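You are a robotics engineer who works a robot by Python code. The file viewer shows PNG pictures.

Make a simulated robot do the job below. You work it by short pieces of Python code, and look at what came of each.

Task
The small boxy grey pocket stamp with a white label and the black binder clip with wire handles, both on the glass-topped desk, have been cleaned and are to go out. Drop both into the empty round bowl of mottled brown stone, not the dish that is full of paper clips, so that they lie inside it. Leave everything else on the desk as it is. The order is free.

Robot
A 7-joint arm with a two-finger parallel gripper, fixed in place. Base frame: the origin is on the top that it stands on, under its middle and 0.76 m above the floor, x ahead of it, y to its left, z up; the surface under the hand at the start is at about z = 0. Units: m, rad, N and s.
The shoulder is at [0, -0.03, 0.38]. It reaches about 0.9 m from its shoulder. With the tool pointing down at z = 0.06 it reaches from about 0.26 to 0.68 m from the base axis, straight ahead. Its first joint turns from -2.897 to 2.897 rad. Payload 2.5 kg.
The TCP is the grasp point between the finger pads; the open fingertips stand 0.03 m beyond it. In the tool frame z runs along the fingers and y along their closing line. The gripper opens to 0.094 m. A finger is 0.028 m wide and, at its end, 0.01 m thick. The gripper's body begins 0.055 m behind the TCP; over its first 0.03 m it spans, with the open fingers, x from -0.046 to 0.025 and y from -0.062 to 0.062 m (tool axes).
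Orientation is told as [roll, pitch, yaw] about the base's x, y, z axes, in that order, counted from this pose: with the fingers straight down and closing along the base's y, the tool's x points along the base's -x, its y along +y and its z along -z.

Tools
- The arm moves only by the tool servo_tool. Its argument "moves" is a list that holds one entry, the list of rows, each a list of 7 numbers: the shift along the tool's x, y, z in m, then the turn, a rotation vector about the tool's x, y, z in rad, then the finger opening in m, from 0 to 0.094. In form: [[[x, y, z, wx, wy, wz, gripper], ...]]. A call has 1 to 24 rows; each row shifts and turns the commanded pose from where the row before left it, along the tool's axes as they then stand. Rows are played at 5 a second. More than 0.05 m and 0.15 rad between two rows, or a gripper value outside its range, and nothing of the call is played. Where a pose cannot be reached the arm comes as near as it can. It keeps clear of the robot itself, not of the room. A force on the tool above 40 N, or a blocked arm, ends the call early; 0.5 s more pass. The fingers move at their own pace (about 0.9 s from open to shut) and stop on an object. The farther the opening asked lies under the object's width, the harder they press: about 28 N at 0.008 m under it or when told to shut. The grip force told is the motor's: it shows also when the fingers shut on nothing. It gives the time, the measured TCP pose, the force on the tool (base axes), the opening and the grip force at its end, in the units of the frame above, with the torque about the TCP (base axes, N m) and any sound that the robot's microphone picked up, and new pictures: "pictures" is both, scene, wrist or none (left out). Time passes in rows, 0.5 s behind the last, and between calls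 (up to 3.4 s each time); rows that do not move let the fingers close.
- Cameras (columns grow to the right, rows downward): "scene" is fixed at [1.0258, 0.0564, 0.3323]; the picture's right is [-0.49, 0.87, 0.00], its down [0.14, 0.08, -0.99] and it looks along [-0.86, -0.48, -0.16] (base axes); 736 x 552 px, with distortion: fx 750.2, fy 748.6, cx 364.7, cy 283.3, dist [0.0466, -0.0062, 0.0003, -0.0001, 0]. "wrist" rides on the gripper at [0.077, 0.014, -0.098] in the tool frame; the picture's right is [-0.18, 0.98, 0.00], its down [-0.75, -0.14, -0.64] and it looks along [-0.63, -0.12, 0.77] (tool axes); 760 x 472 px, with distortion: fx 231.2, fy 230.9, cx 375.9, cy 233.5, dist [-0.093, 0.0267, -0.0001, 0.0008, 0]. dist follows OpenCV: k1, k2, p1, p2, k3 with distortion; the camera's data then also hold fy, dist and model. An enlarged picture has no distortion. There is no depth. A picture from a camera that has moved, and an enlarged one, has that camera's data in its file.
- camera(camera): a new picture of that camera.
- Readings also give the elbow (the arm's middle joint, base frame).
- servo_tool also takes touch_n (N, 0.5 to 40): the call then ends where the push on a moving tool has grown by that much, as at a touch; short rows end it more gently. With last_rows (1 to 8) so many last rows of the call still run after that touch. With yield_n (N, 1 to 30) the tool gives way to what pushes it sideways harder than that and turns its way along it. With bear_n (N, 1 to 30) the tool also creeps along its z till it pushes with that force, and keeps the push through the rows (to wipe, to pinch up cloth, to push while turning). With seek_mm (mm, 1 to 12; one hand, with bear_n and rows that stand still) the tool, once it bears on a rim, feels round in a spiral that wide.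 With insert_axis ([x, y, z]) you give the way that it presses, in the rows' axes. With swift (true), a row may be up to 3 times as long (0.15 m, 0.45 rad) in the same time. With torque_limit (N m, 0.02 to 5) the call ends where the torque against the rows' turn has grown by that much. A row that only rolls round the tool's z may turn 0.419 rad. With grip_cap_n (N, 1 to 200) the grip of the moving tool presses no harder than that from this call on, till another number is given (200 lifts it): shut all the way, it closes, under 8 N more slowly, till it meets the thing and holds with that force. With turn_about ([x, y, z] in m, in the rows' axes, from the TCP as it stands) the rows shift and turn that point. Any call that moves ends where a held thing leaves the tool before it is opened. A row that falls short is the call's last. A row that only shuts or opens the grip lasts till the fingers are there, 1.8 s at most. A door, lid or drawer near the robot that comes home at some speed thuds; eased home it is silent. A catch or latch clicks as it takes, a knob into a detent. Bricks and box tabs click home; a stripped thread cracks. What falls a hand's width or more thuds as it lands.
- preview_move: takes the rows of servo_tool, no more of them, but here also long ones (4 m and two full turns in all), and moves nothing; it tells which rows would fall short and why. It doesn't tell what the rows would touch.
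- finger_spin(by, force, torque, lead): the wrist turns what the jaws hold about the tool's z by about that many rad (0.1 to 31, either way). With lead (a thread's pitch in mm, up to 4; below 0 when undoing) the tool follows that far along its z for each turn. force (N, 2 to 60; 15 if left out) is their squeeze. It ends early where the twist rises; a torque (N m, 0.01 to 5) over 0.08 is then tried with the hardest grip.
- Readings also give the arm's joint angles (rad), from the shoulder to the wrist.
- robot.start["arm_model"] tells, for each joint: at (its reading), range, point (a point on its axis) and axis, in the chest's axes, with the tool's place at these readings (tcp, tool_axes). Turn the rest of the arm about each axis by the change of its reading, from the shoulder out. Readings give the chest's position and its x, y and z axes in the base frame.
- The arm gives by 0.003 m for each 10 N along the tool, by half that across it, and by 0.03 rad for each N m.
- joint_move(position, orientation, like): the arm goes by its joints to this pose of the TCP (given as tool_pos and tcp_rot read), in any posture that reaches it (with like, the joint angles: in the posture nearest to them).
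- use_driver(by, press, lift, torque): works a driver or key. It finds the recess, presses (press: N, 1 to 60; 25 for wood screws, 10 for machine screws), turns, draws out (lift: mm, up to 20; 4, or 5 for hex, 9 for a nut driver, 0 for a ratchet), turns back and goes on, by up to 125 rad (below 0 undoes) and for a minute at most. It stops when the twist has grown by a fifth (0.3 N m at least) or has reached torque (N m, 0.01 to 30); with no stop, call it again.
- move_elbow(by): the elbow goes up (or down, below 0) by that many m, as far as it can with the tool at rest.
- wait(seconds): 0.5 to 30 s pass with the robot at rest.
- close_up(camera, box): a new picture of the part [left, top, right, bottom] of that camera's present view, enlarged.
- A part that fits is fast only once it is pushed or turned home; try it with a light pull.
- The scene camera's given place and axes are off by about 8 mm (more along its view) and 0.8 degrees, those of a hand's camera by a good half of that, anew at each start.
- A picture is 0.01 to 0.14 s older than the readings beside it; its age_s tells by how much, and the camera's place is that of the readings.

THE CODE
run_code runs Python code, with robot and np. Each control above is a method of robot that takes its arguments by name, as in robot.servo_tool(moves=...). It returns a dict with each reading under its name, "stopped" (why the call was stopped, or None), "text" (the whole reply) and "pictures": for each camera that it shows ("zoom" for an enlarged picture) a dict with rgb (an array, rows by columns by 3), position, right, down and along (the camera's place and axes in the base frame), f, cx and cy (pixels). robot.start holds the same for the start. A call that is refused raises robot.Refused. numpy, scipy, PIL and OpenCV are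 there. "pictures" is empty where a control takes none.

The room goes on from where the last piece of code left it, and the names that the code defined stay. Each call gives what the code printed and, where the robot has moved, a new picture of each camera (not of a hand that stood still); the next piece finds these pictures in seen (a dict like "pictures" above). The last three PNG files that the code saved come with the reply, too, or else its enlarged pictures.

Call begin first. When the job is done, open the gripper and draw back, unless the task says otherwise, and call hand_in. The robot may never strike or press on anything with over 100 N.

Request:
begin()

```text
The code runs in /workdir/runs/start0.
time: 0.0
tool_pos: [0.3752, -0.2545, 0.3066]
tcp_rot: [0.0, 0.001, 0.0]
contact_force: [1.2, 0.9, 0.7]
wrist_torque: [0.01, -0.01, -0.01]
gripper_width: 0.0942
gripper_force: 0.2
joint angles: [0.557, 0.389, 0.019, 1.927, -0.01, 0.826, -0.532]
elbow: [0.1501, -0.1243, 0.7048]
chest position: [-0.0002, -0.0009, 0.3802]
chest axes: [[1.0, 0.0, 0.0], [0.0, 1.0, 0.0], [0.0, 0.0, 1.0]]
at 0 s; pictures: scene, wrist
```

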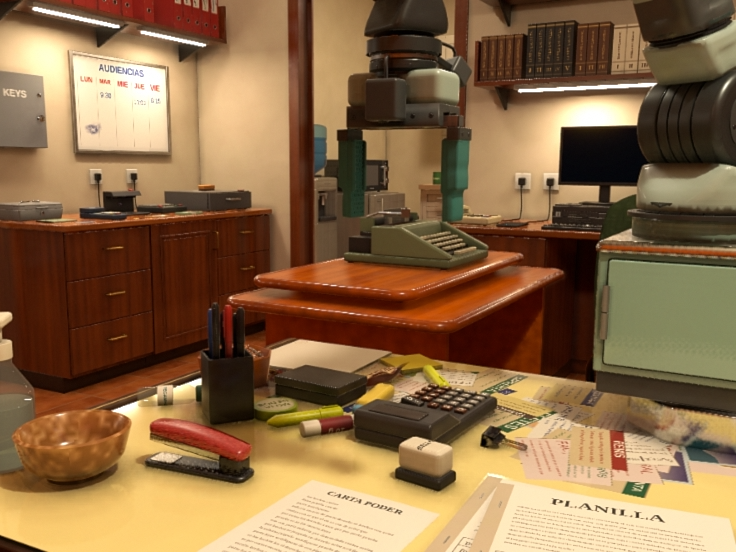

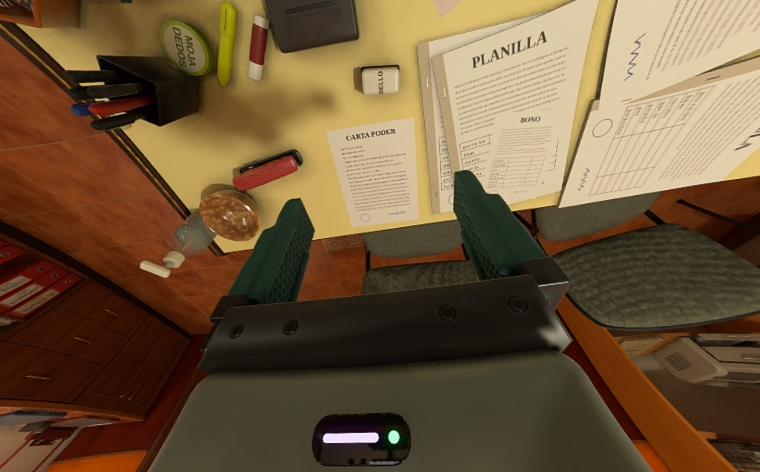

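```python
import numpy as np, cv2
from PIL import Image
s=robot.start
print(s.keys())
for k,v in s['pictures'].items():
    print(k,{a:b for a,b in v.items() if a!='rgb'})
print(s['arm_model'])
r=robot.close_up(camera='scene',box=[340,350,600,520])
Image.fromarray(r['pictures']['zoom']['rgb']).save('a.png')
r=robot.close_up(camera='scene',box=[0,290,300,515])
Image.fromarray(r['pictures']['zoom']['rgb']).save('b.png')
print(r['text'])
```

```text
dict_keys(['stopped', 'text', 'time', 'tool_pos', 'tcp_rot', 'contact_force', 'wrist_torque', 'gripper_width', 'gripper_force', 'joint angles', 'elbow', 'chest position', 'chest axes', 'pictures', 'arm_model'])
scene {'position': array([1.0258, 0.0564, 0.3323]), 'right': array([-0.489 ,  0.8723,  0.    ]), 'down': array([ 0.1413,  0.0792, -0.9868]), 'along': array([-0.8608, -0.4825, -0.1619]), 'f': 750.2, 'cx': 364.7, 'cy': 283.3, 'fy': 748.6, 'dist': array([ 0.0466, -0.0062,  0.0003, -0.0001,  0.    ]), 'model': 'radial', 'age_s': 0.104}
wrist {'position': array([ 0.2974, -0.2411,  0.4044]), 'right': array([0.1847, 0.9828, 0.001 ]), 'down': array([ 0.7531, -0.1422,  0.6423]), 'along': array([ 0.6315, -0.1179, -0.7664]), 'f': 231.2, 'cx': 375.9, 'cy': 233.5, 'fy': 230.9, 'dist': array([-0.093 ,  0.0267, -0.0001,  0.0008,  0.    ]), 'model': 'radial', 'age_s': 0.044}
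{'at': [0.55624, 0.38868, 0.01937, 1.92719, -0.00995, 0.82589, -0.53163], 'range': [[-2.86234, 2.86234], [-1.46608, 2.05949], [-2.56563, 2.56563], [0.03491, 2.56563], [-2.86234, 2.86234], [-2.00713, 2.00713], [-3.00197, 3.00197]], 'point': [[0.0, -0.03, -0.11], [0.0, -0.03, 0.0], [0.0353, -0.052, 0.1015], [0.1473, -0.1208, 0.3243], [0.2347, -0.1726, 0.2814], [0.3744, -0.2548, 0.1319], [0.3745, -0.2548, 0.0619]], 'axis': [[0.0, 0.0, -1.0], [0.528, 0.8492, 0.0], [0.3218, -0.2001, 0.9254], [0.5127, 0.8585, 0.0073], [0.6337, -0.3727, -0.6779], [0.507, 0.862, 0.0], [0.0, 0.0, -1.0]], 'slides': [False, False, False, False, False, False, False], 'tcp': [0.3745, -0.2548, -0.0731], 'tool_axes': [[-1.0, 0.0, 0.0], [0.0, 1.0, 0.0], [0.0, 0.0, -1.0]]}
2.45 times; it has an f, cx and cy of its own
at 0 s; pictures: a.png, b.png
```

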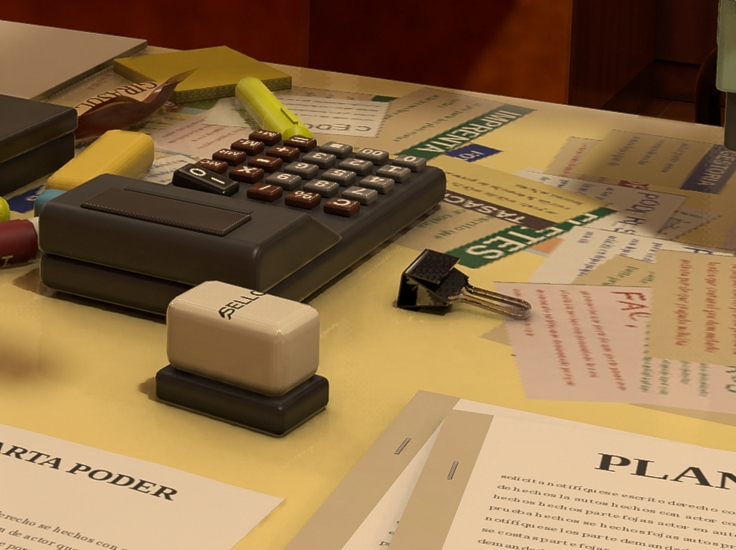

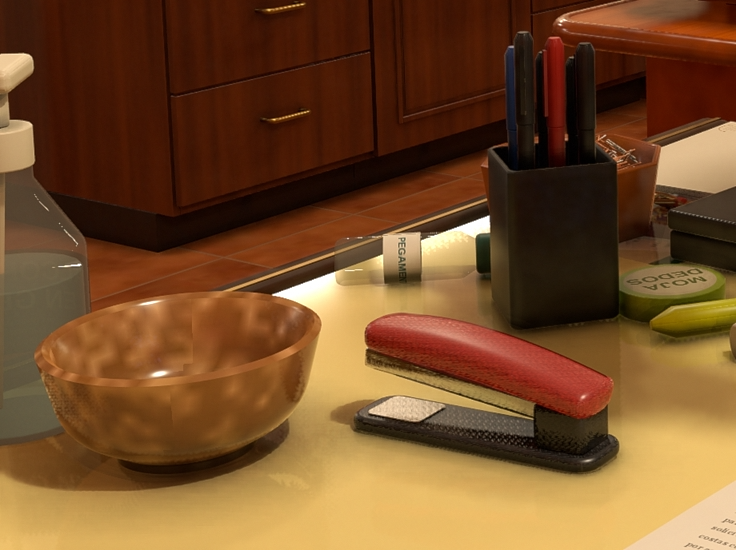

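```python
from scipy.spatial.transform import Rotation as Rot
def ray(p,u,v):
    K=np.array([[p['f'],0,p['cx']],[0,p.get('fy',p['f']),p['cy']],[0,0,1.]])
    d=p.get('dist',None)
    if d is None: d=np.zeros(5)
    x,y=cv2.undistortPointsIter(np.array([[[u,v]]],float),K,np.array(d,float),None,None,(3,100,1e-9))[0,0]
    w=x*np.array(p['right'])+y*np.array(p['down'])+np.array(p['along'])
    return np.array(p['position']),w/np.linalg.norm(w)
def onz(p,u,v,z=0):
    o,w=ray(p,u,v); return o+w*(z-o[2])/w[2]
def tri(*obs):
    A=np.zeros((3,3));b=np.zeros(3);L=[]
    for p,u,v in obs:
        o,w=ray(p,u,v);M=np.eye(3)-np.outer(w,w);A+=M;b+=M@o;L.append((o,M))
    X=np.linalg.solve(A,b)
    return X,[round(float(np.linalg.norm(M@(X-o))),4) for o,M in L]
def proj(p,X):
    X=np.atleast_2d(X)-p['position']
    c=np.stack([X@p['right'],X@p['down'],X@p['along']],1)
    K=np.array([[p['f'],0,p['cx']],[0,p.get('fy',p['f']),p['cy']],[0,0,1.]])
    d=p.get('dist',None)
    if d is None: d=np.zeros(5)
    return cv2.projectPoints(c,np.zeros(3),np.zeros(3),K,np.array(d,float))[0][:,0]
np.set_printoptions(precision=4,suppress=True)
S0=s['pictures']['scene'];W0=s['pictures']['wrist']
print('stamp top',tri((S0,426,445),(W0,380,80)))
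print('carta corner TL',tri((S0,313,480),(W0,326,131)))
print('carta corner TR',tri((S0,438,514),(W0,413,118)))
print('bowl rim c',tri((S0,72,428),(W0,228,215)))
print('moja',tri((S0,274,404),(W0,184,46)))
print('clip',onz(S0,492,442,0.005))
r=robot.close_up(camera='wrist',box=[300,0,480,112])
Image.fromarray(r['pictures']['zoom']['rgb']).save('a.png')
r=robot.close_up(camera='wrist',box=[120,140,330,290])
Image.fromarray(r['pictures']['zoom']['rgb']).save('b.png')
```

```text
stamp top (array([ 0.3352, -0.2485,  0.0361]), [0.0074, 0.0074])
carta corner TL (array([ 0.3964, -0.3516, -0.0031]), [0.0067, 0.0067])
carta corner TR (array([ 0.4023, -0.2048, -0.0009]), [0.0073, 0.0073])
bowl rim c (array([ 0.5015, -0.5887,  0.0417]), [0.0093, 0.0093])
moja (array([ 0.2402, -0.5138,  0.0062]), [0.0089, 0.0089])
clip [ 0.2184 -0.2249  0.005 ]
at 0 s; pictures: a.png, b.png
```

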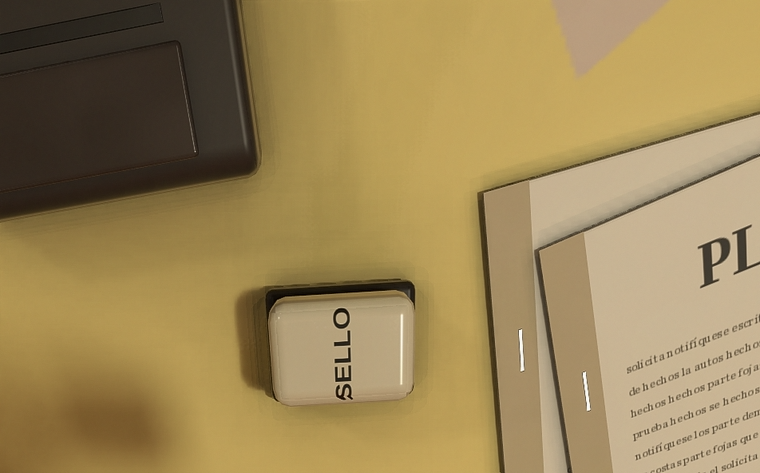

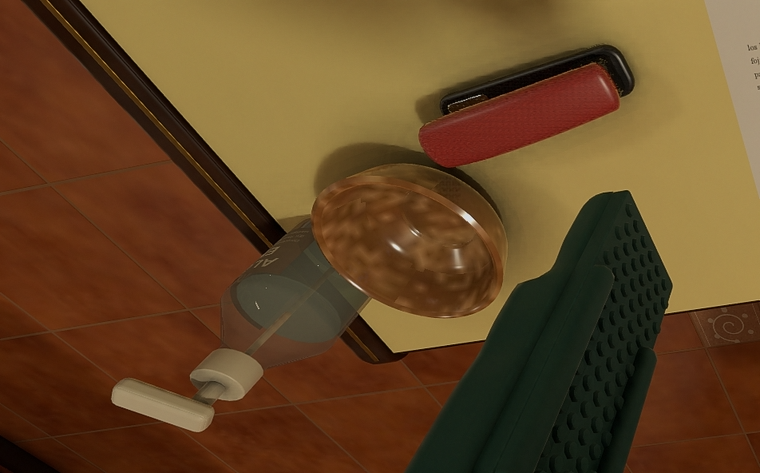

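```python
R0=np.diag([-1.,1,-1])
def Rof(rpy): return Rot.from_euler('xyz',rpy).as_matrix()@R0
def rpyof(R): return Rot.from_matrix(R@R0.T).as_euler('xyz')
last=s
grip=0.094
def rows_to(p0,Ra,p1,Rb,g,step=0.04,ang=0.12,nmin=1):
    rv=Rot.from_matrix(Ra.T@Rb).as_rotvec()
    n=max(nmin,int(np.ceil(np.linalg.norm(p1-p0)/step)),int(np.ceil(np.linalg.norm(rv)/ang)))
    rows=[];R=Ra.copy()
    for i in range(n):
        d=R.T@((p1-p0)/n)
        rows.append([*map(float,d),*map(float,rv/n),float(g)])
        R=R@Rot.from_rotvec(rv/n).as_matrix()
    return rows
def show(r):
    print('t',r['time'],'pos',np.array(r['tool_pos']),'rot',np.array(r['tcp_rot']),'F',r['contact_force'],'w',r['gripper_width'],'gf',r['gripper_force'],'stop',r['stopped'])
def cur(): return np.array(last['tool_pos'],float),Rof(last['tcp_rot'])
def go(p=None,R=None,g=None,step=0.04,ang=0.12,pics='none',hold=0,**kw):
    global last,grip
    p0,Ra=cur()
    p=p0 if p is None else np.array(p,float)
    if R is None: R=Ra
    R=np.array(R,float)
    if R.shape==(3,): R=Rof(R)
    if g is not None: grip=g
    rows=rows_to(p0,Ra,p,R,grip,step,ang)+[[0,0,0,0,0,0,float(grip)]]*hold
    while rows:
        part,rows=rows[:24],rows[24:]
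        last=robot.servo_tool(moves=[part],pictures=pics if not rows else 'none',**kw)
        if last['stopped']: break
    show(last)
    return last
def prev(p,R,p0=None):
    a,Ra=cur()
    R=np.array(R,float)
    if R.shape==(3,): R=Rof(R)
    rows=rows_to(a,Ra,np.array(p,float),R,grip,0.08,0.25)
    print(robot.preview_move(moves=[rows])['text'])
def zoom(cam,box,name):
    r=robot.close_up(camera=cam,box=box);z=r['pictures']['zoom']
    Image.fromarray(z['rgb']).save(name);return z
prev([0.30,-0.25,0.27],[0,0.5,0])
```

```text
every row is in reach
at 0 s; pictures: scene, wrist
```

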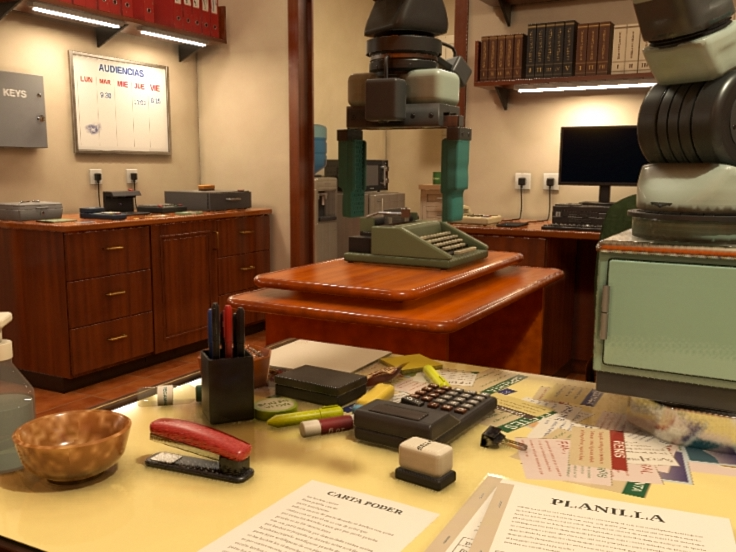

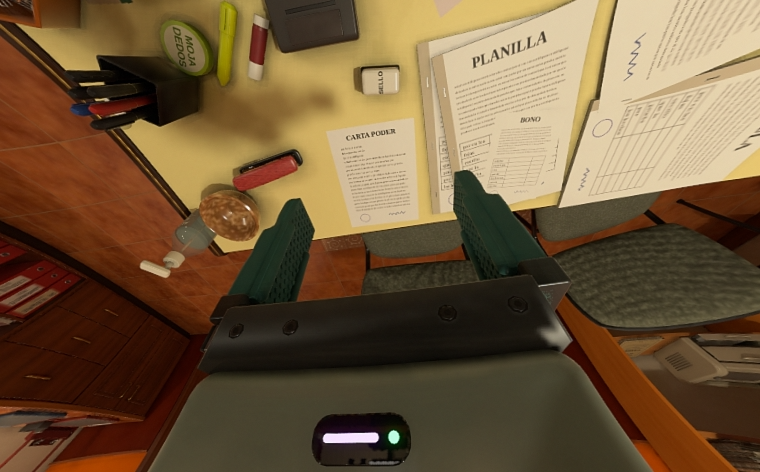

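```python
r=go([0.30,-0.27,0.27],[0,0.5,0],pics='both')
W1=r['pictures']['wrist']
print(r['joint angles'])
z=zoom('wrist',[60,0,400,211],'a.png')
z=zoom('wrist',[340,0,720,236],'b.png')
```

```text
t 1.4 pos [ 0.2995 -0.2699  0.2697] rot [0.002 0.499 0.001] F [-1.1, -0.8, -0.2] w 0.0942 gf 0.1 stop None
[0.475, 0.557, -0.093, 1.874, -0.229, 1.152, -0.424]
at 1 s; pictures: scene, wrist, a.png, b.png
```

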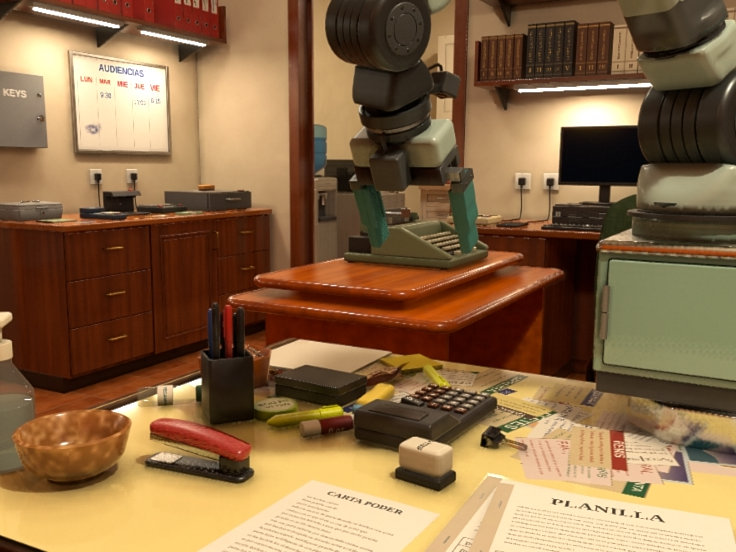

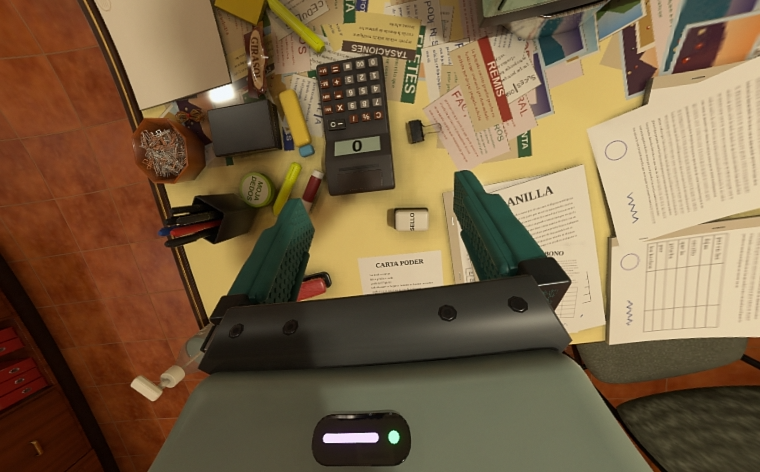

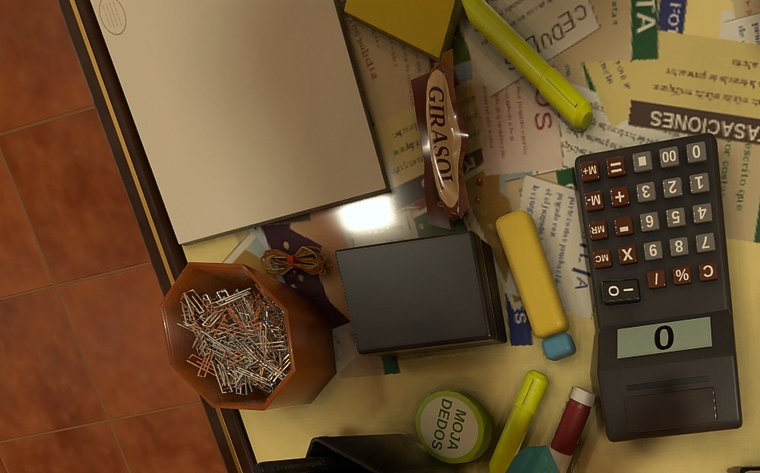

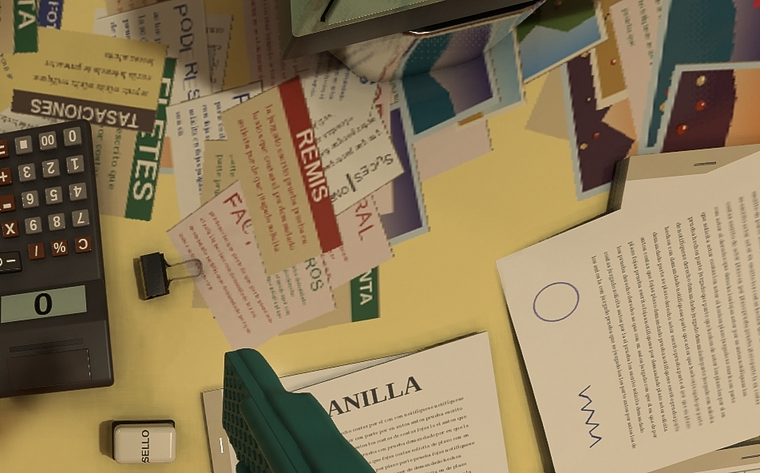

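```python
r=go([0.27,-0.24,0.13],[0,0.2,0],pics='both')
W2=r['pictures']['wrist']
print(proj(W2,[[0.335,-0.2485,0.036],[0.218,-0.225,0.01]]))
u,v=proj(W2,[0.335,-0.2485,0.036])[0]
Z2s=zoom('wrist',[int(u-80),int(v-50),int(u+80),int(v+50)],'a.png')
u,v=proj(W2,[0.218,-0.225,0.01])[0]
v=max(v,50)
Z2c=zoom('wrist',[int(u-80),int(v-50),int(u+80),int(v+50)],'b.png')
```

```text
t 2.8 pos [ 0.2687 -0.2424  0.1307] rot [-0.002  0.2    0.002] F [-0.3, 0.3, -0.7] w 0.0942 gf 0.1 stop None
[[385.7186 242.9092]
 [390.5577 114.7061]]
at 3 s; pictures: scene, wrist, a.png, b.png
```

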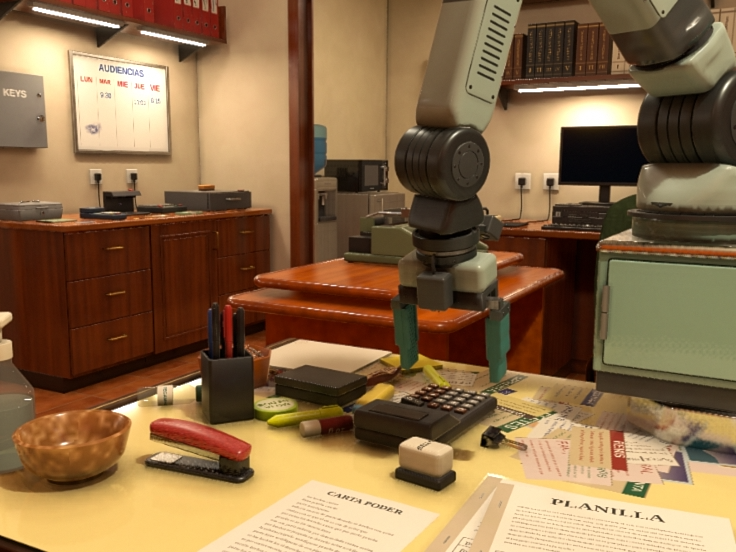

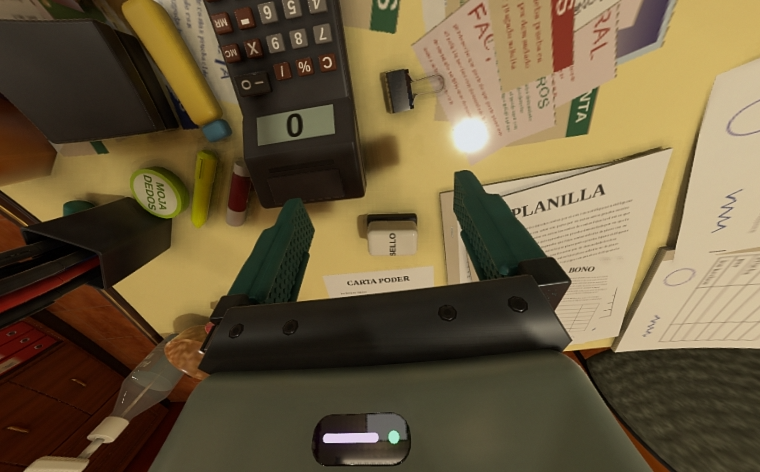

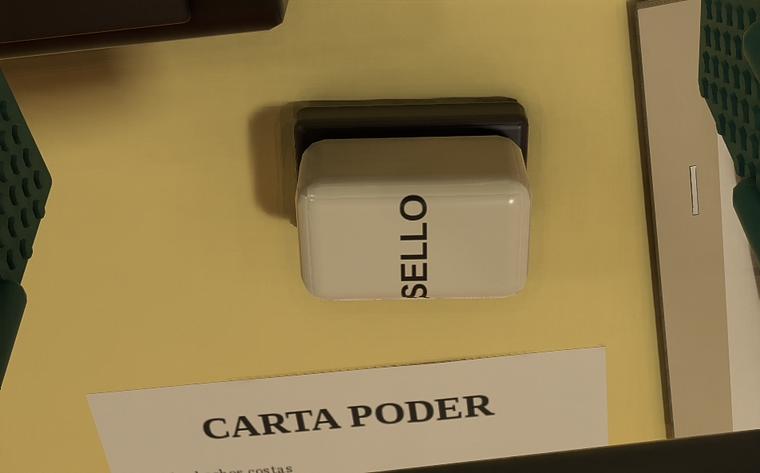

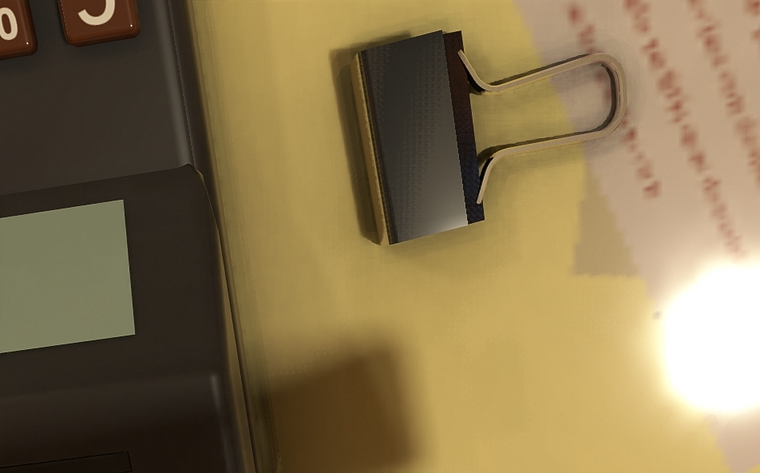

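```python
print('O of SELLO', tri((W0,381,75),(W1,412,213),(Z2s,413,208)))
print('carta TL',tri((W0,326,131),(W1,358,257),(Z2s,87,394)))
print('carta TR',tri((W0,413,118),(W1,441,250),(Z2s,605,347)))
for z in (0.03,0.035,0.04):
    print(z,[onz(Z2s,*q,z) for q in [(300,190),(529,185),(527,295),(303,298)]])
print('base',[onz(Z2s,*q,0.008) for q in [(296,108),(527,104)]])
print('clip top',[onz(Z2c,*q,0.015) for q in [(360,50),(390,243)]])
print('clip low',[onz(Z2c,*q,0.005) for q in [(462,31),(485,220),(623,92)]])
print('calc edge',[onz(Z2c,*q,0.015) for q in [(188,0),(215,180),(262,460)]])
z=zoom('scene',[450,400,560,482],'a.png')
Zs=z
```

```text
O of SELLO (array([ 0.3236, -0.2401,  0.0434]), [0.0025, 0.0028, 0.0004])
carta TL (array([ 0.3903, -0.3427,  0.0047]), [0.0012, 0.0016, 0.0009])
carta TR (array([ 0.3977, -0.198 ,  0.0027]), [0.0009, 0.0009, 0.0006])
0.03 [array([ 0.3229, -0.2651,  0.03  ]), array([ 0.3298, -0.2148,  0.03  ]), array([ 0.3589, -0.218 ,  0.03  ]), array([ 0.3516, -0.2701,  0.03  ])]
0.035 [array([ 0.3203, -0.2643,  0.035 ]), array([ 0.327 , -0.2151,  0.035 ]), array([ 0.3554, -0.2183,  0.035 ]), array([ 0.3483, -0.2691,  0.035 ])]
0.04 [array([ 0.3177, -0.2634,  0.04  ]), array([ 0.3243, -0.2154,  0.04  ]), array([ 0.352 , -0.2185,  0.04  ]), array([ 0.345 , -0.2682,  0.04  ])]
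base [array([ 0.3125, -0.2655,  0.008 ]), array([ 0.3204, -0.2117,  0.008 ])]
clip top [array([ 0.185 , -0.2239,  0.015 ]), array([ 0.217, -0.223,  0.015])]
clip low [array([ 0.1844, -0.2041,  0.005 ]), array([ 0.2166, -0.2029,  0.005 ]), array([ 0.1997, -0.1745,  0.005 ])]
calc edge [array([ 0.1719, -0.2534,  0.015 ]), array([ 0.2002, -0.255 ,  0.015 ]), array([ 0.2538, -0.2568,  0.015 ])]
at 3 s; pictures: a.png
```

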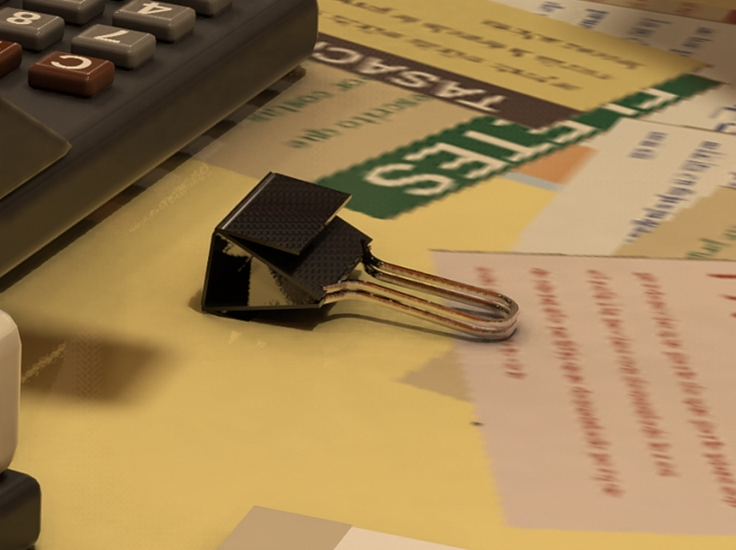

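```python
r=go([0.33,-0.28,0.25],[0,0,0])
for pit in (0,-0.2,-0.35,-0.5):
    print(pit); prev([0.50,-0.585,0.08],[0,pit,-0.84])
```

```text
t 4.0 pos [ 0.3321 -0.2783  0.2504] rot [-0.004  0.001  0.001] F [0.0, 1.0, -0.2] w 0.0942 gf 0.0 stop None
0
would fall short: row 5 (row 5: the arm is stretched; short by 0.065 m and 0.14 rad; no clear posture reaches the last pose from here)
-0.2
would fall short: row 5 (row 5: the arm is stretched; short by 0.023 m and 0.052 rad; no clear posture reaches the last pose from here; it does with the tool turned by [-0.384, -0.349, 0.0] rad about the base axes)
-0.35
every row is in reach
-0.5
every row is in reach
at 4 s; pictures: scene, wrist
```

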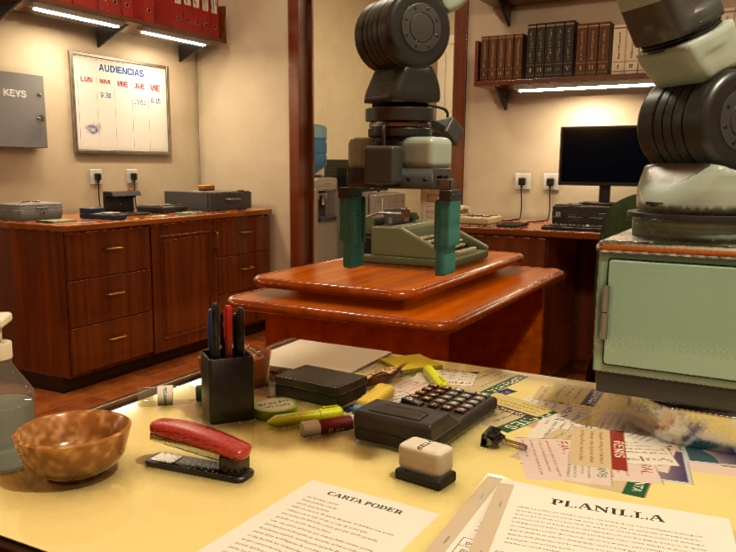

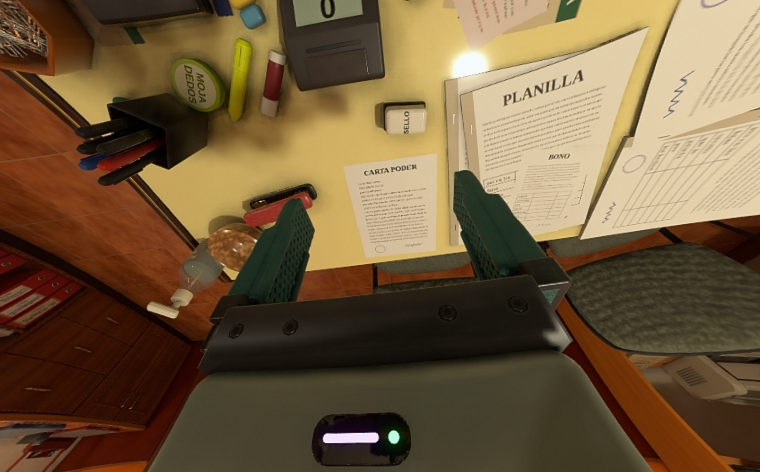

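```python
W3=seen['wrist']
prev([0.43,-0.48,0.26],[0,-0.2,-0.84])
r=go([0.43,-0.48,0.26],[0,-0.2,-0.84],pics='both')
W4=r['pictures']['wrist']
u,v=proj(W4,[0.50,-0.585,0.05])[0];print(u,v)
Z4=zoom('wrist',[int(u-110),int(v-60),int(u+110),int(v+76)],'a.png')
```

```text
every row is in reach
t 5.9 pos [ 0.4282 -0.4784  0.2601] rot [ 0.005 -0.195 -0.85 ] F [0.4, 0.3, -0.3] w 0.0942 gf 0.0 stop None
374.92796363935344 178.13184251271161
at 6 s; pictures: scene, wrist, a.png
```

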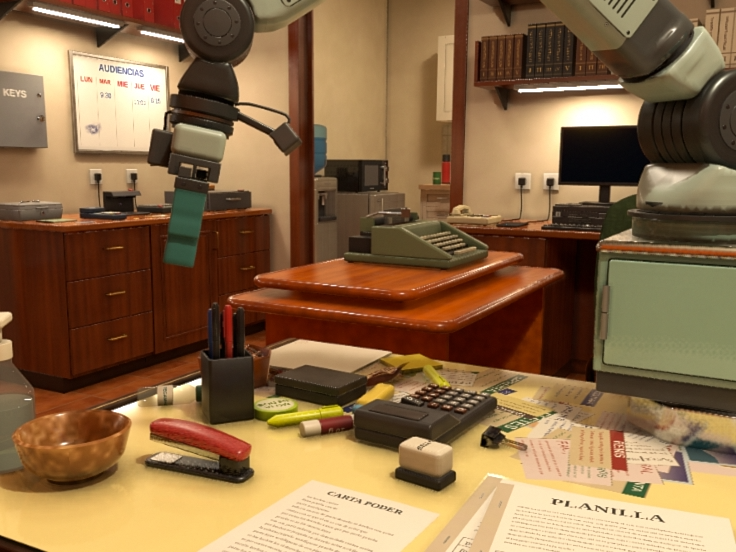

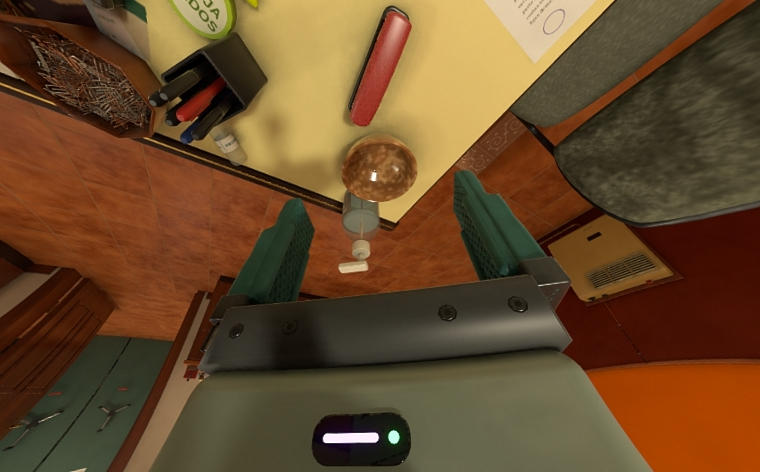

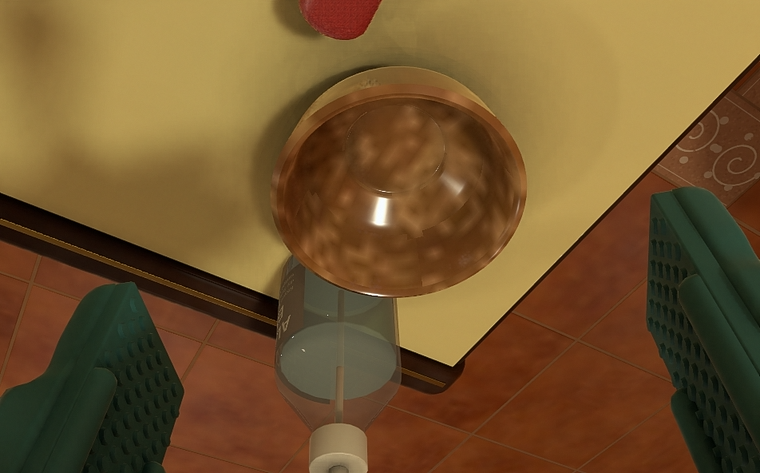

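```python
rim4=[(272,190),(526,185),(400,84),(390,297),(310,270),(480,265)]
for z in (0.04,0.05,0.06):
    P=np.array([onz(Z4,*q,z) for q in rim4])[:,:2]
    A=np.c_[2*P,np.ones(len(P))];c=np.linalg.lstsq(A,(P**2).sum(1),rcond=None)[0]
    rr=np.sqrt(c[2]+c[0]**2+c[1]**2);print(z,c[:2],rr,np.linalg.norm(P-c[:2],axis=1)-rr)
print('floor c',onz(Z4,396,148,0.01),onz(Z4,347,148,0.01),onz(Z4,445,148,0.01))
print('pump top',tri((W0,154,268),(W4,353,267),(W3,163,310)))
print('collar',tri((W0,174,259),(W4,361,249),(W3,181,298)))
Zb=zoom('scene',[0,390,160,510],'a.png')
r=go([0.47,-0.42,0.22],[0,-0.1,-1.1],pics='wrist')
W5=r['pictures']['wrist']
u,v=proj(W5,[0.50,-0.585,0.05])[0];print(u,v)
Z5=zoom('wrist',[int(u-110),int(v-60),int(u+110),int(v+76)],'b.png')
```

```text
0.04 [ 0.506  -0.5816] 0.05945206179356014 [-0.0004  0.0008 -0.0001  0.0007  0.0003 -0.0014]
0.05 [ 0.5017 -0.5755] 0.05747362379710074 [-0.0004  0.0008 -0.0001  0.0007  0.0003 -0.0013]
0.06 [ 0.4974 -0.5694] 0.05549518580064859 [-0.0004  0.0008 -0.0001  0.0006  0.0003 -0.0013]
floor c [ 0.501  -0.5725  0.01  ] [ 0.4803 -0.5842  0.01  ] [ 0.5219 -0.5607  0.01  ]
pump top (array([ 0.508 , -0.6709,  0.1588]), [0.0022, 0.0018, 0.0017])
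collar (array([ 0.5166, -0.6612,  0.1298]), [0.0016, 0.0009, 0.0007])
t 7.0 pos [ 0.4699 -0.4221  0.2173] rot [-0.001 -0.099 -1.1  ] F [-0.4, -0.2, 0.6] w 0.0942 gf 0.0 stop None
362.2638620953194 228.9492468764178
at 7 s; pictures: scene, wrist, a.png, b.png
```

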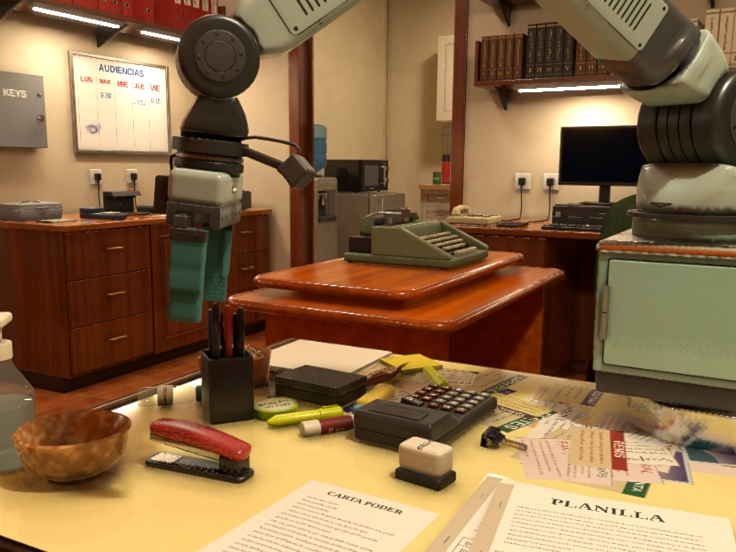

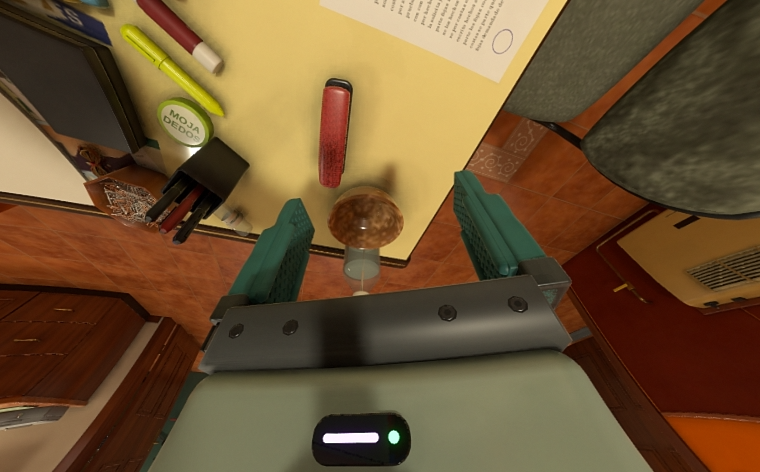

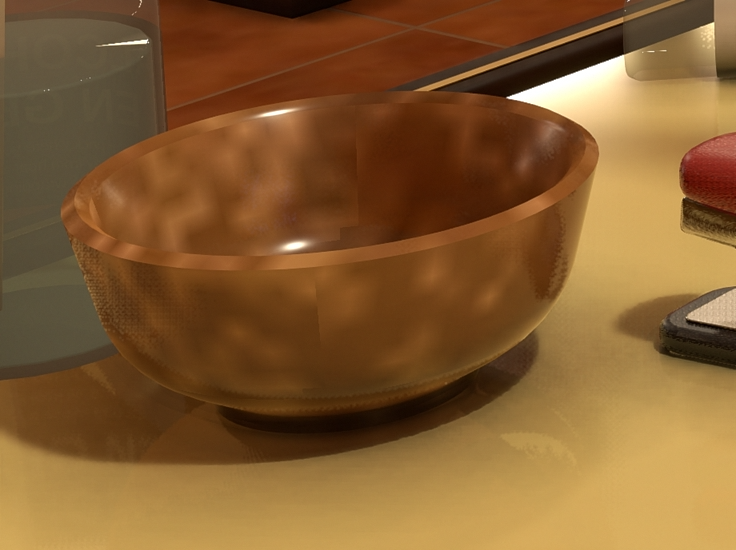

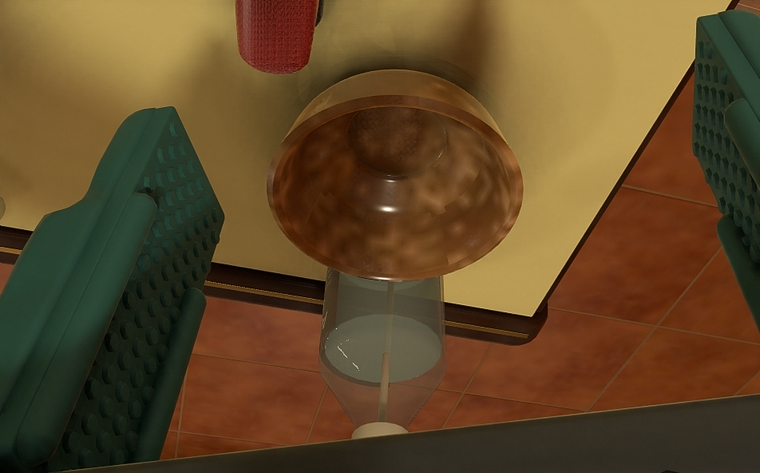

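```python
rim5=[(267,185),(523,190),(395,95),(395,281),(305,253),(490,250)]
for z in (0.04,0.05,0.06):
    P=np.array([onz(Z5,*q,z) for q in rim5])[:,:2]
    A=np.c_[2*P,np.ones(len(P))];c=np.linalg.lstsq(A,(P**2).sum(1),rcond=None)[0]
    rr=np.sqrt(c[2]+c[0]**2+c[1]**2);print(z,c[:2],rr,np.linalg.norm(P-c[:2],axis=1)-rr)
print('floor',tri((Z4,396,148),(Z5,396,137)))
print('stapler tip',tri((Z4,340,30),(Z5,275,65)))
r=go([0.333,-0.242,0.12],[0,0,0.14],pics='both')
W6=r['pictures']['wrist']
u,v=proj(W6,[0.333,-0.242,0.03])[0];print(u,v)
Z6=zoom('wrist',[int(u-110),int(v-60),int(u+110),int(v+76)],'b.png')
```

```text
0.04 [ 0.505  -0.5845] 0.06008460972768907 [ 0.0001  0.0004 -0.0002  0.      0.     -0.0003]
0.05 [ 0.5027 -0.5753] 0.0578409723218776 [ 0.0001  0.0004 -0.0002  0.      0.     -0.0003]
0.06 [ 0.5004 -0.5662] 0.05559733491606329 [ 0.0001  0.0004 -0.0002  0.      0.     -0.0003]
floor (array([ 0.502 , -0.5739,  0.0073]), [0.0, 0.0])
stapler tip (array([ 0.44  , -0.5172,  0.0533]), [0.001, 0.001])
t 9.7 pos [ 0.333  -0.2408  0.1193] rot [-0.005 -0.003  0.147] F [0.1, 0.2, 0.1] w 0.0942 gf 0.1 stop None
376.42646444565804 163.27230661401018
at 10 s; pictures: scene, wrist, b.png
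```

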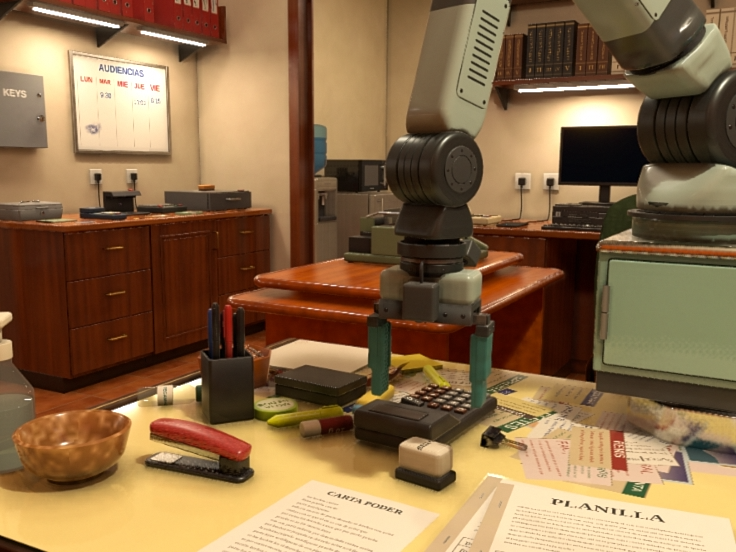

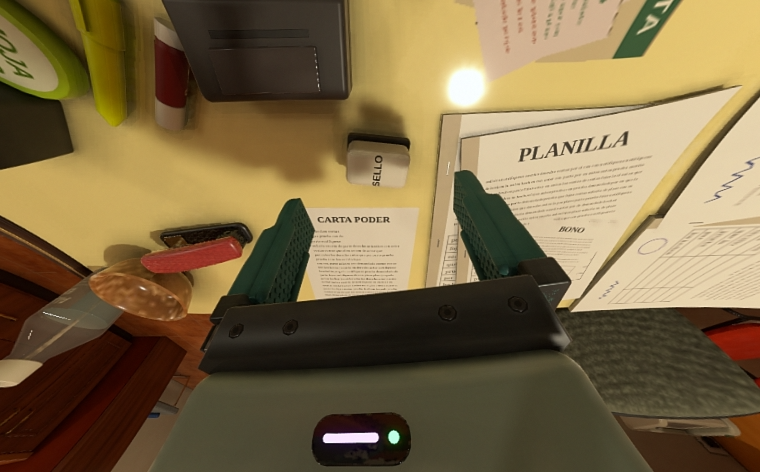

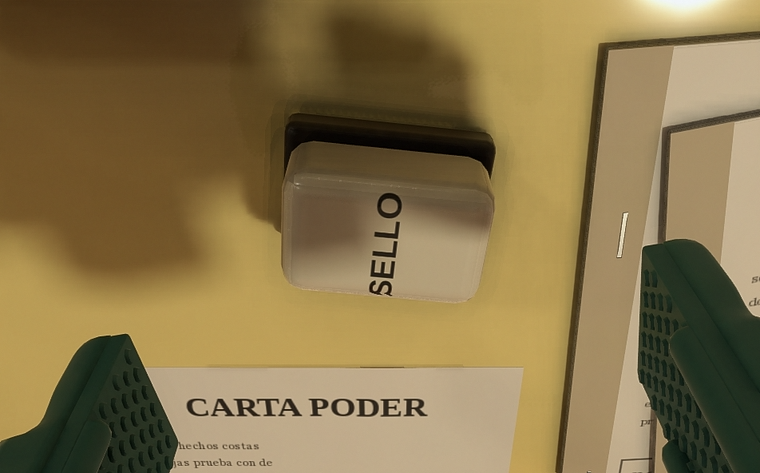

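```python
print('stamp O',tri((Z2s,413,208),(Z6,390,206),(W0,381,75)))
print([onz(Z6,*q,0.04) for q in [(285,180),(494,196),(476,302),(284,287)]])
print('pedestal corner',tri((W1,483,17),(S0,597,375)))
yc=-np.pi/2+0.03
prev([0.2,-0.215,0.11],[0,0,yc])
```

```text
stamp O (array([ 0.3261, -0.2398,  0.0394]), [0.0005, 0.0002, 0.0005])
[array([ 0.3185, -0.2641,  0.04  ]), array([ 0.3241, -0.2153,  0.04  ]), array([ 0.3519, -0.2184,  0.04  ]), array([ 0.3459, -0.2676,  0.04  ])]
pedestal corner (array([ 0.0949, -0.1291,  0.072 ]), [0.0064, 0.0064])
every row is in reach
at 10 s; pictures: scene, wrist
```

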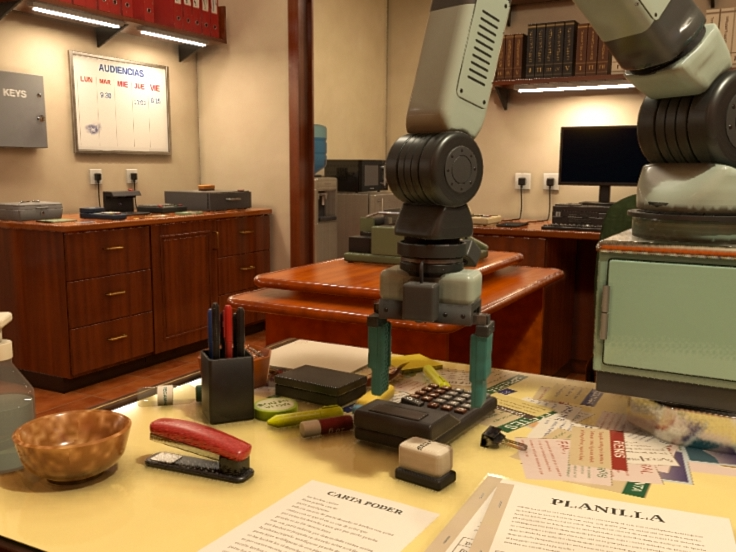

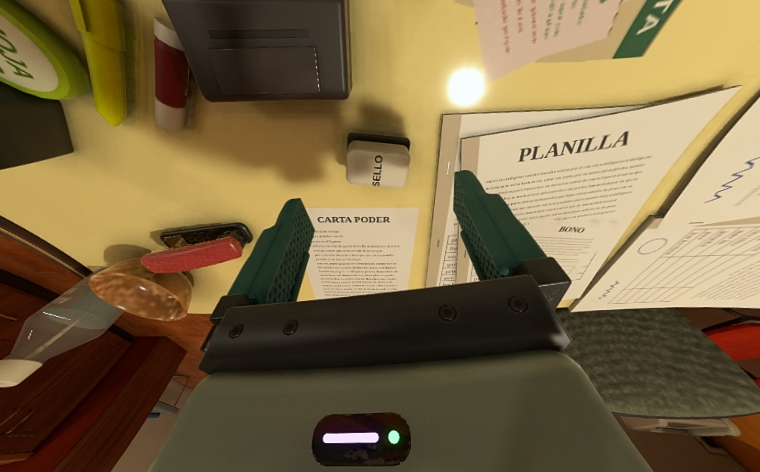

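```python
go([0.30,-0.24,0.14],[0,0,yc],g=0.06)
r=go([0.201,-0.215,0.10],[0,0,yc],pics='both')
print(r['joint angles'])
W7=r['pictures']['wrist']
u,v=proj(W7,[0.2,-0.21,0.01])[0];print(u,v)
Z7=zoom('wrist',[int(u-100),int(v-60),int(u+100),int(v+64)],'b.png')
```

```text
t 13.1 pos [ 0.2992 -0.2413  0.1407] rot [-0.001 -0.004 -1.543] F [0.6, 0.9, 0.3] w 0.0599 gf 0.0 stop None
t 14.1 pos [ 0.2006 -0.2155  0.1007] rot [-0.003  0.002 -1.545] F [-0.4, 0.3, -0.2] w 0.0599 gf 0.0 stop None
[0.815, 0.716, 0.079, 2.522, 0.513, -0.105, 0.278]
374.1739404264898 157.12707693451318
at 14 s; pictures: scene, wrist, b.png
```

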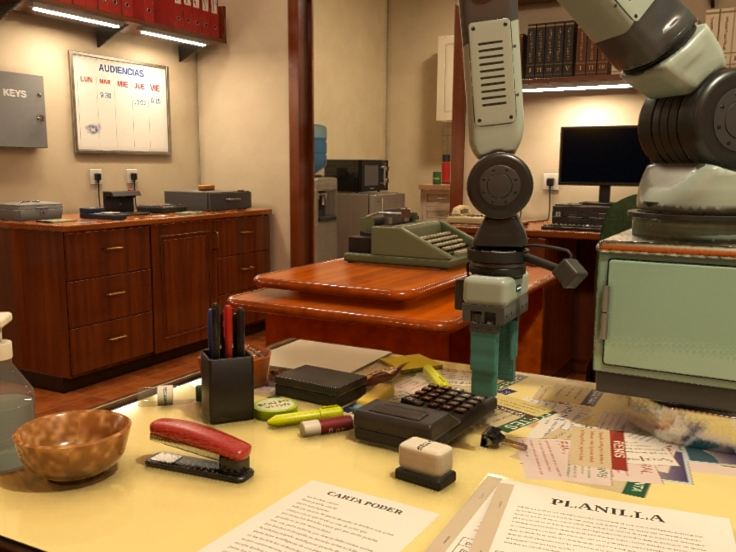

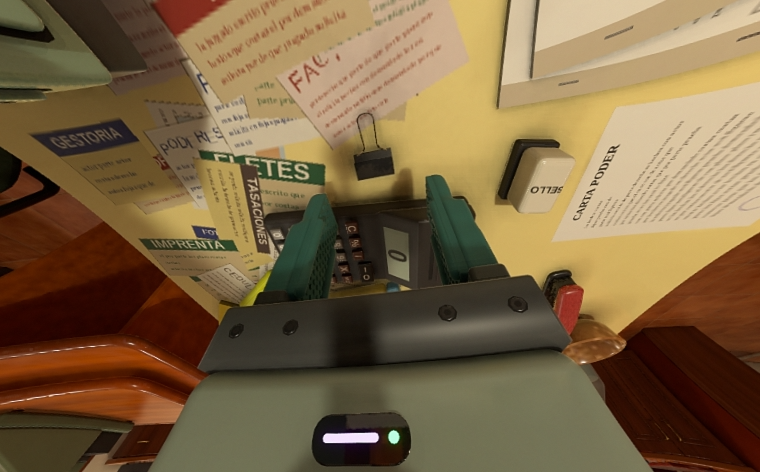

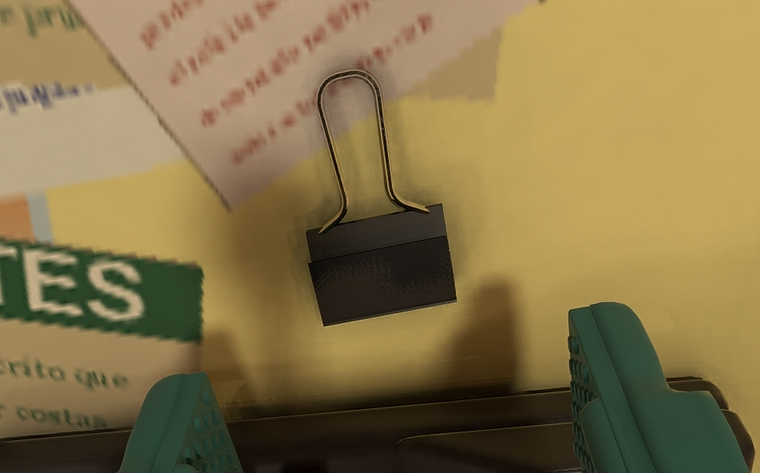

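```python
print('back -x',tri((Z2c,360,50),(Z7,324,325)))
print('back +x',tri((Z2c,390,243),(Z7,457,300)))
print('lip -x',tri((Z2c,462,31),(Z7,306,230)))
print('lip +x',tri((Z2c,485,220),(Z7,442,204)))
print('handle',tri((Z2c,623,92),(Z7,346,70)))
print('stamp O',tri((Z2s,413,208),(Z6,390,206),(W7,533,190)))
p,R=cur()
for sx in (-1,1):
  for sy in (-1,1):
    print(sx,sy,proj(Z7,p+R@np.array([sx*0.012,sy*0.03,0.03])))
prev([0.2005,-0.216,0.033],[0,0,yc])
```

```text
back -x (array([ 0.1849, -0.2239,  0.0206]), [0.0008, 0.0008])
back +x (array([ 0.2162, -0.2231,  0.0197]), [0.0008, 0.0008])
lip -x (array([ 0.1843, -0.2047,  0.0115]), [0.0008, 0.0008])
lip +x (array([ 0.2156, -0.2037,  0.0117]), [0.0009, 0.0009])
handle (array([ 0.1991, -0.175 ,  0.007 ]), [0.0008, 0.0008])
stamp O (array([ 0.3228, -0.2402,  0.044 ]), [0.0008, 0.0011, 0.0019])
-1 -1 [[244.666  476.5293]]
-1 1 [[559.9016 428.1631]]
1 -1 [[204.223  368.0206]]
1 1 [[552.0523 308.8123]]
every row is in reach
at 14 s; pictures: scene, wrist
```

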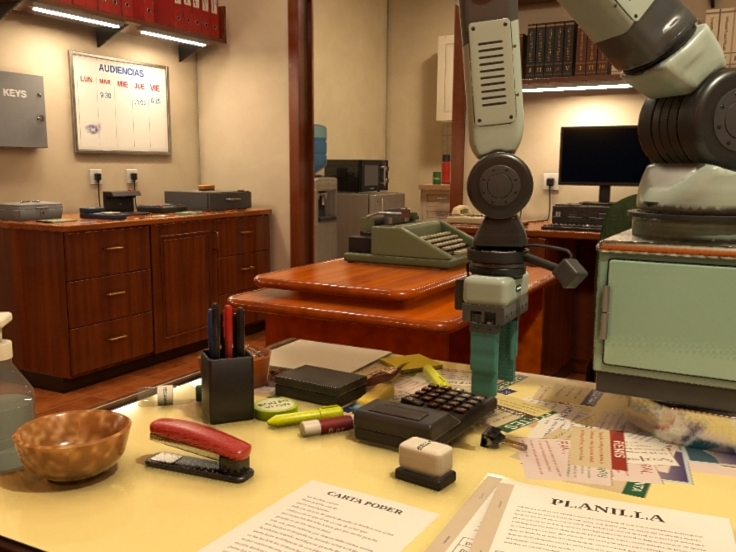

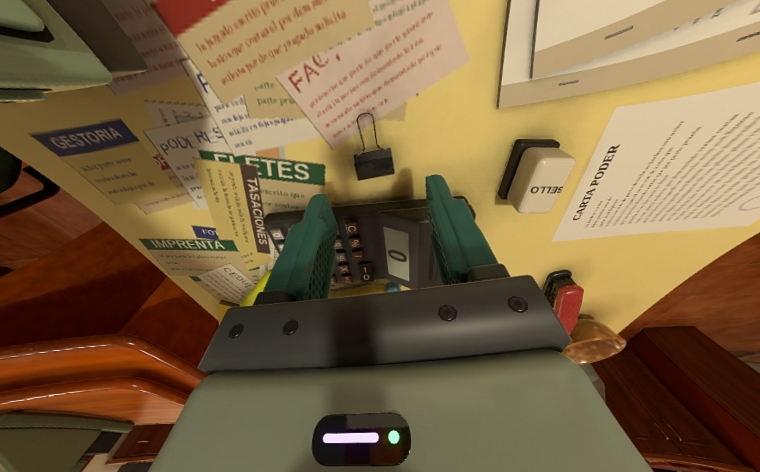

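```python
go([0.2003,-0.2155,0.06],[0,0,yc],step=0.02)
r=go([0.2003,-0.2155,0.035],[0,0,yc],step=0.006,touch_n=4,pics='both')
Z8=zoom('wrist',[280,130,480,254],'b.png')
z=zoom('scene',[440,380,570,477],'a.png')
```

```text
t 15.2 pos [ 0.2015 -0.2157  0.0586] rot [ 0.001  0.002 -1.54 ] F [-0.4, 0.1, 0.4] w 0.0599 gf 0.1 stop None
t 16.5 pos [ 0.1998 -0.2151  0.0376] rot [ 0.001  0.002 -1.54 ] F [0.8, 0.7, 0.2] w 0.0599 gf 0.1 stop None
at 17 s; pictures: scene, wrist, b.png, a.png
```

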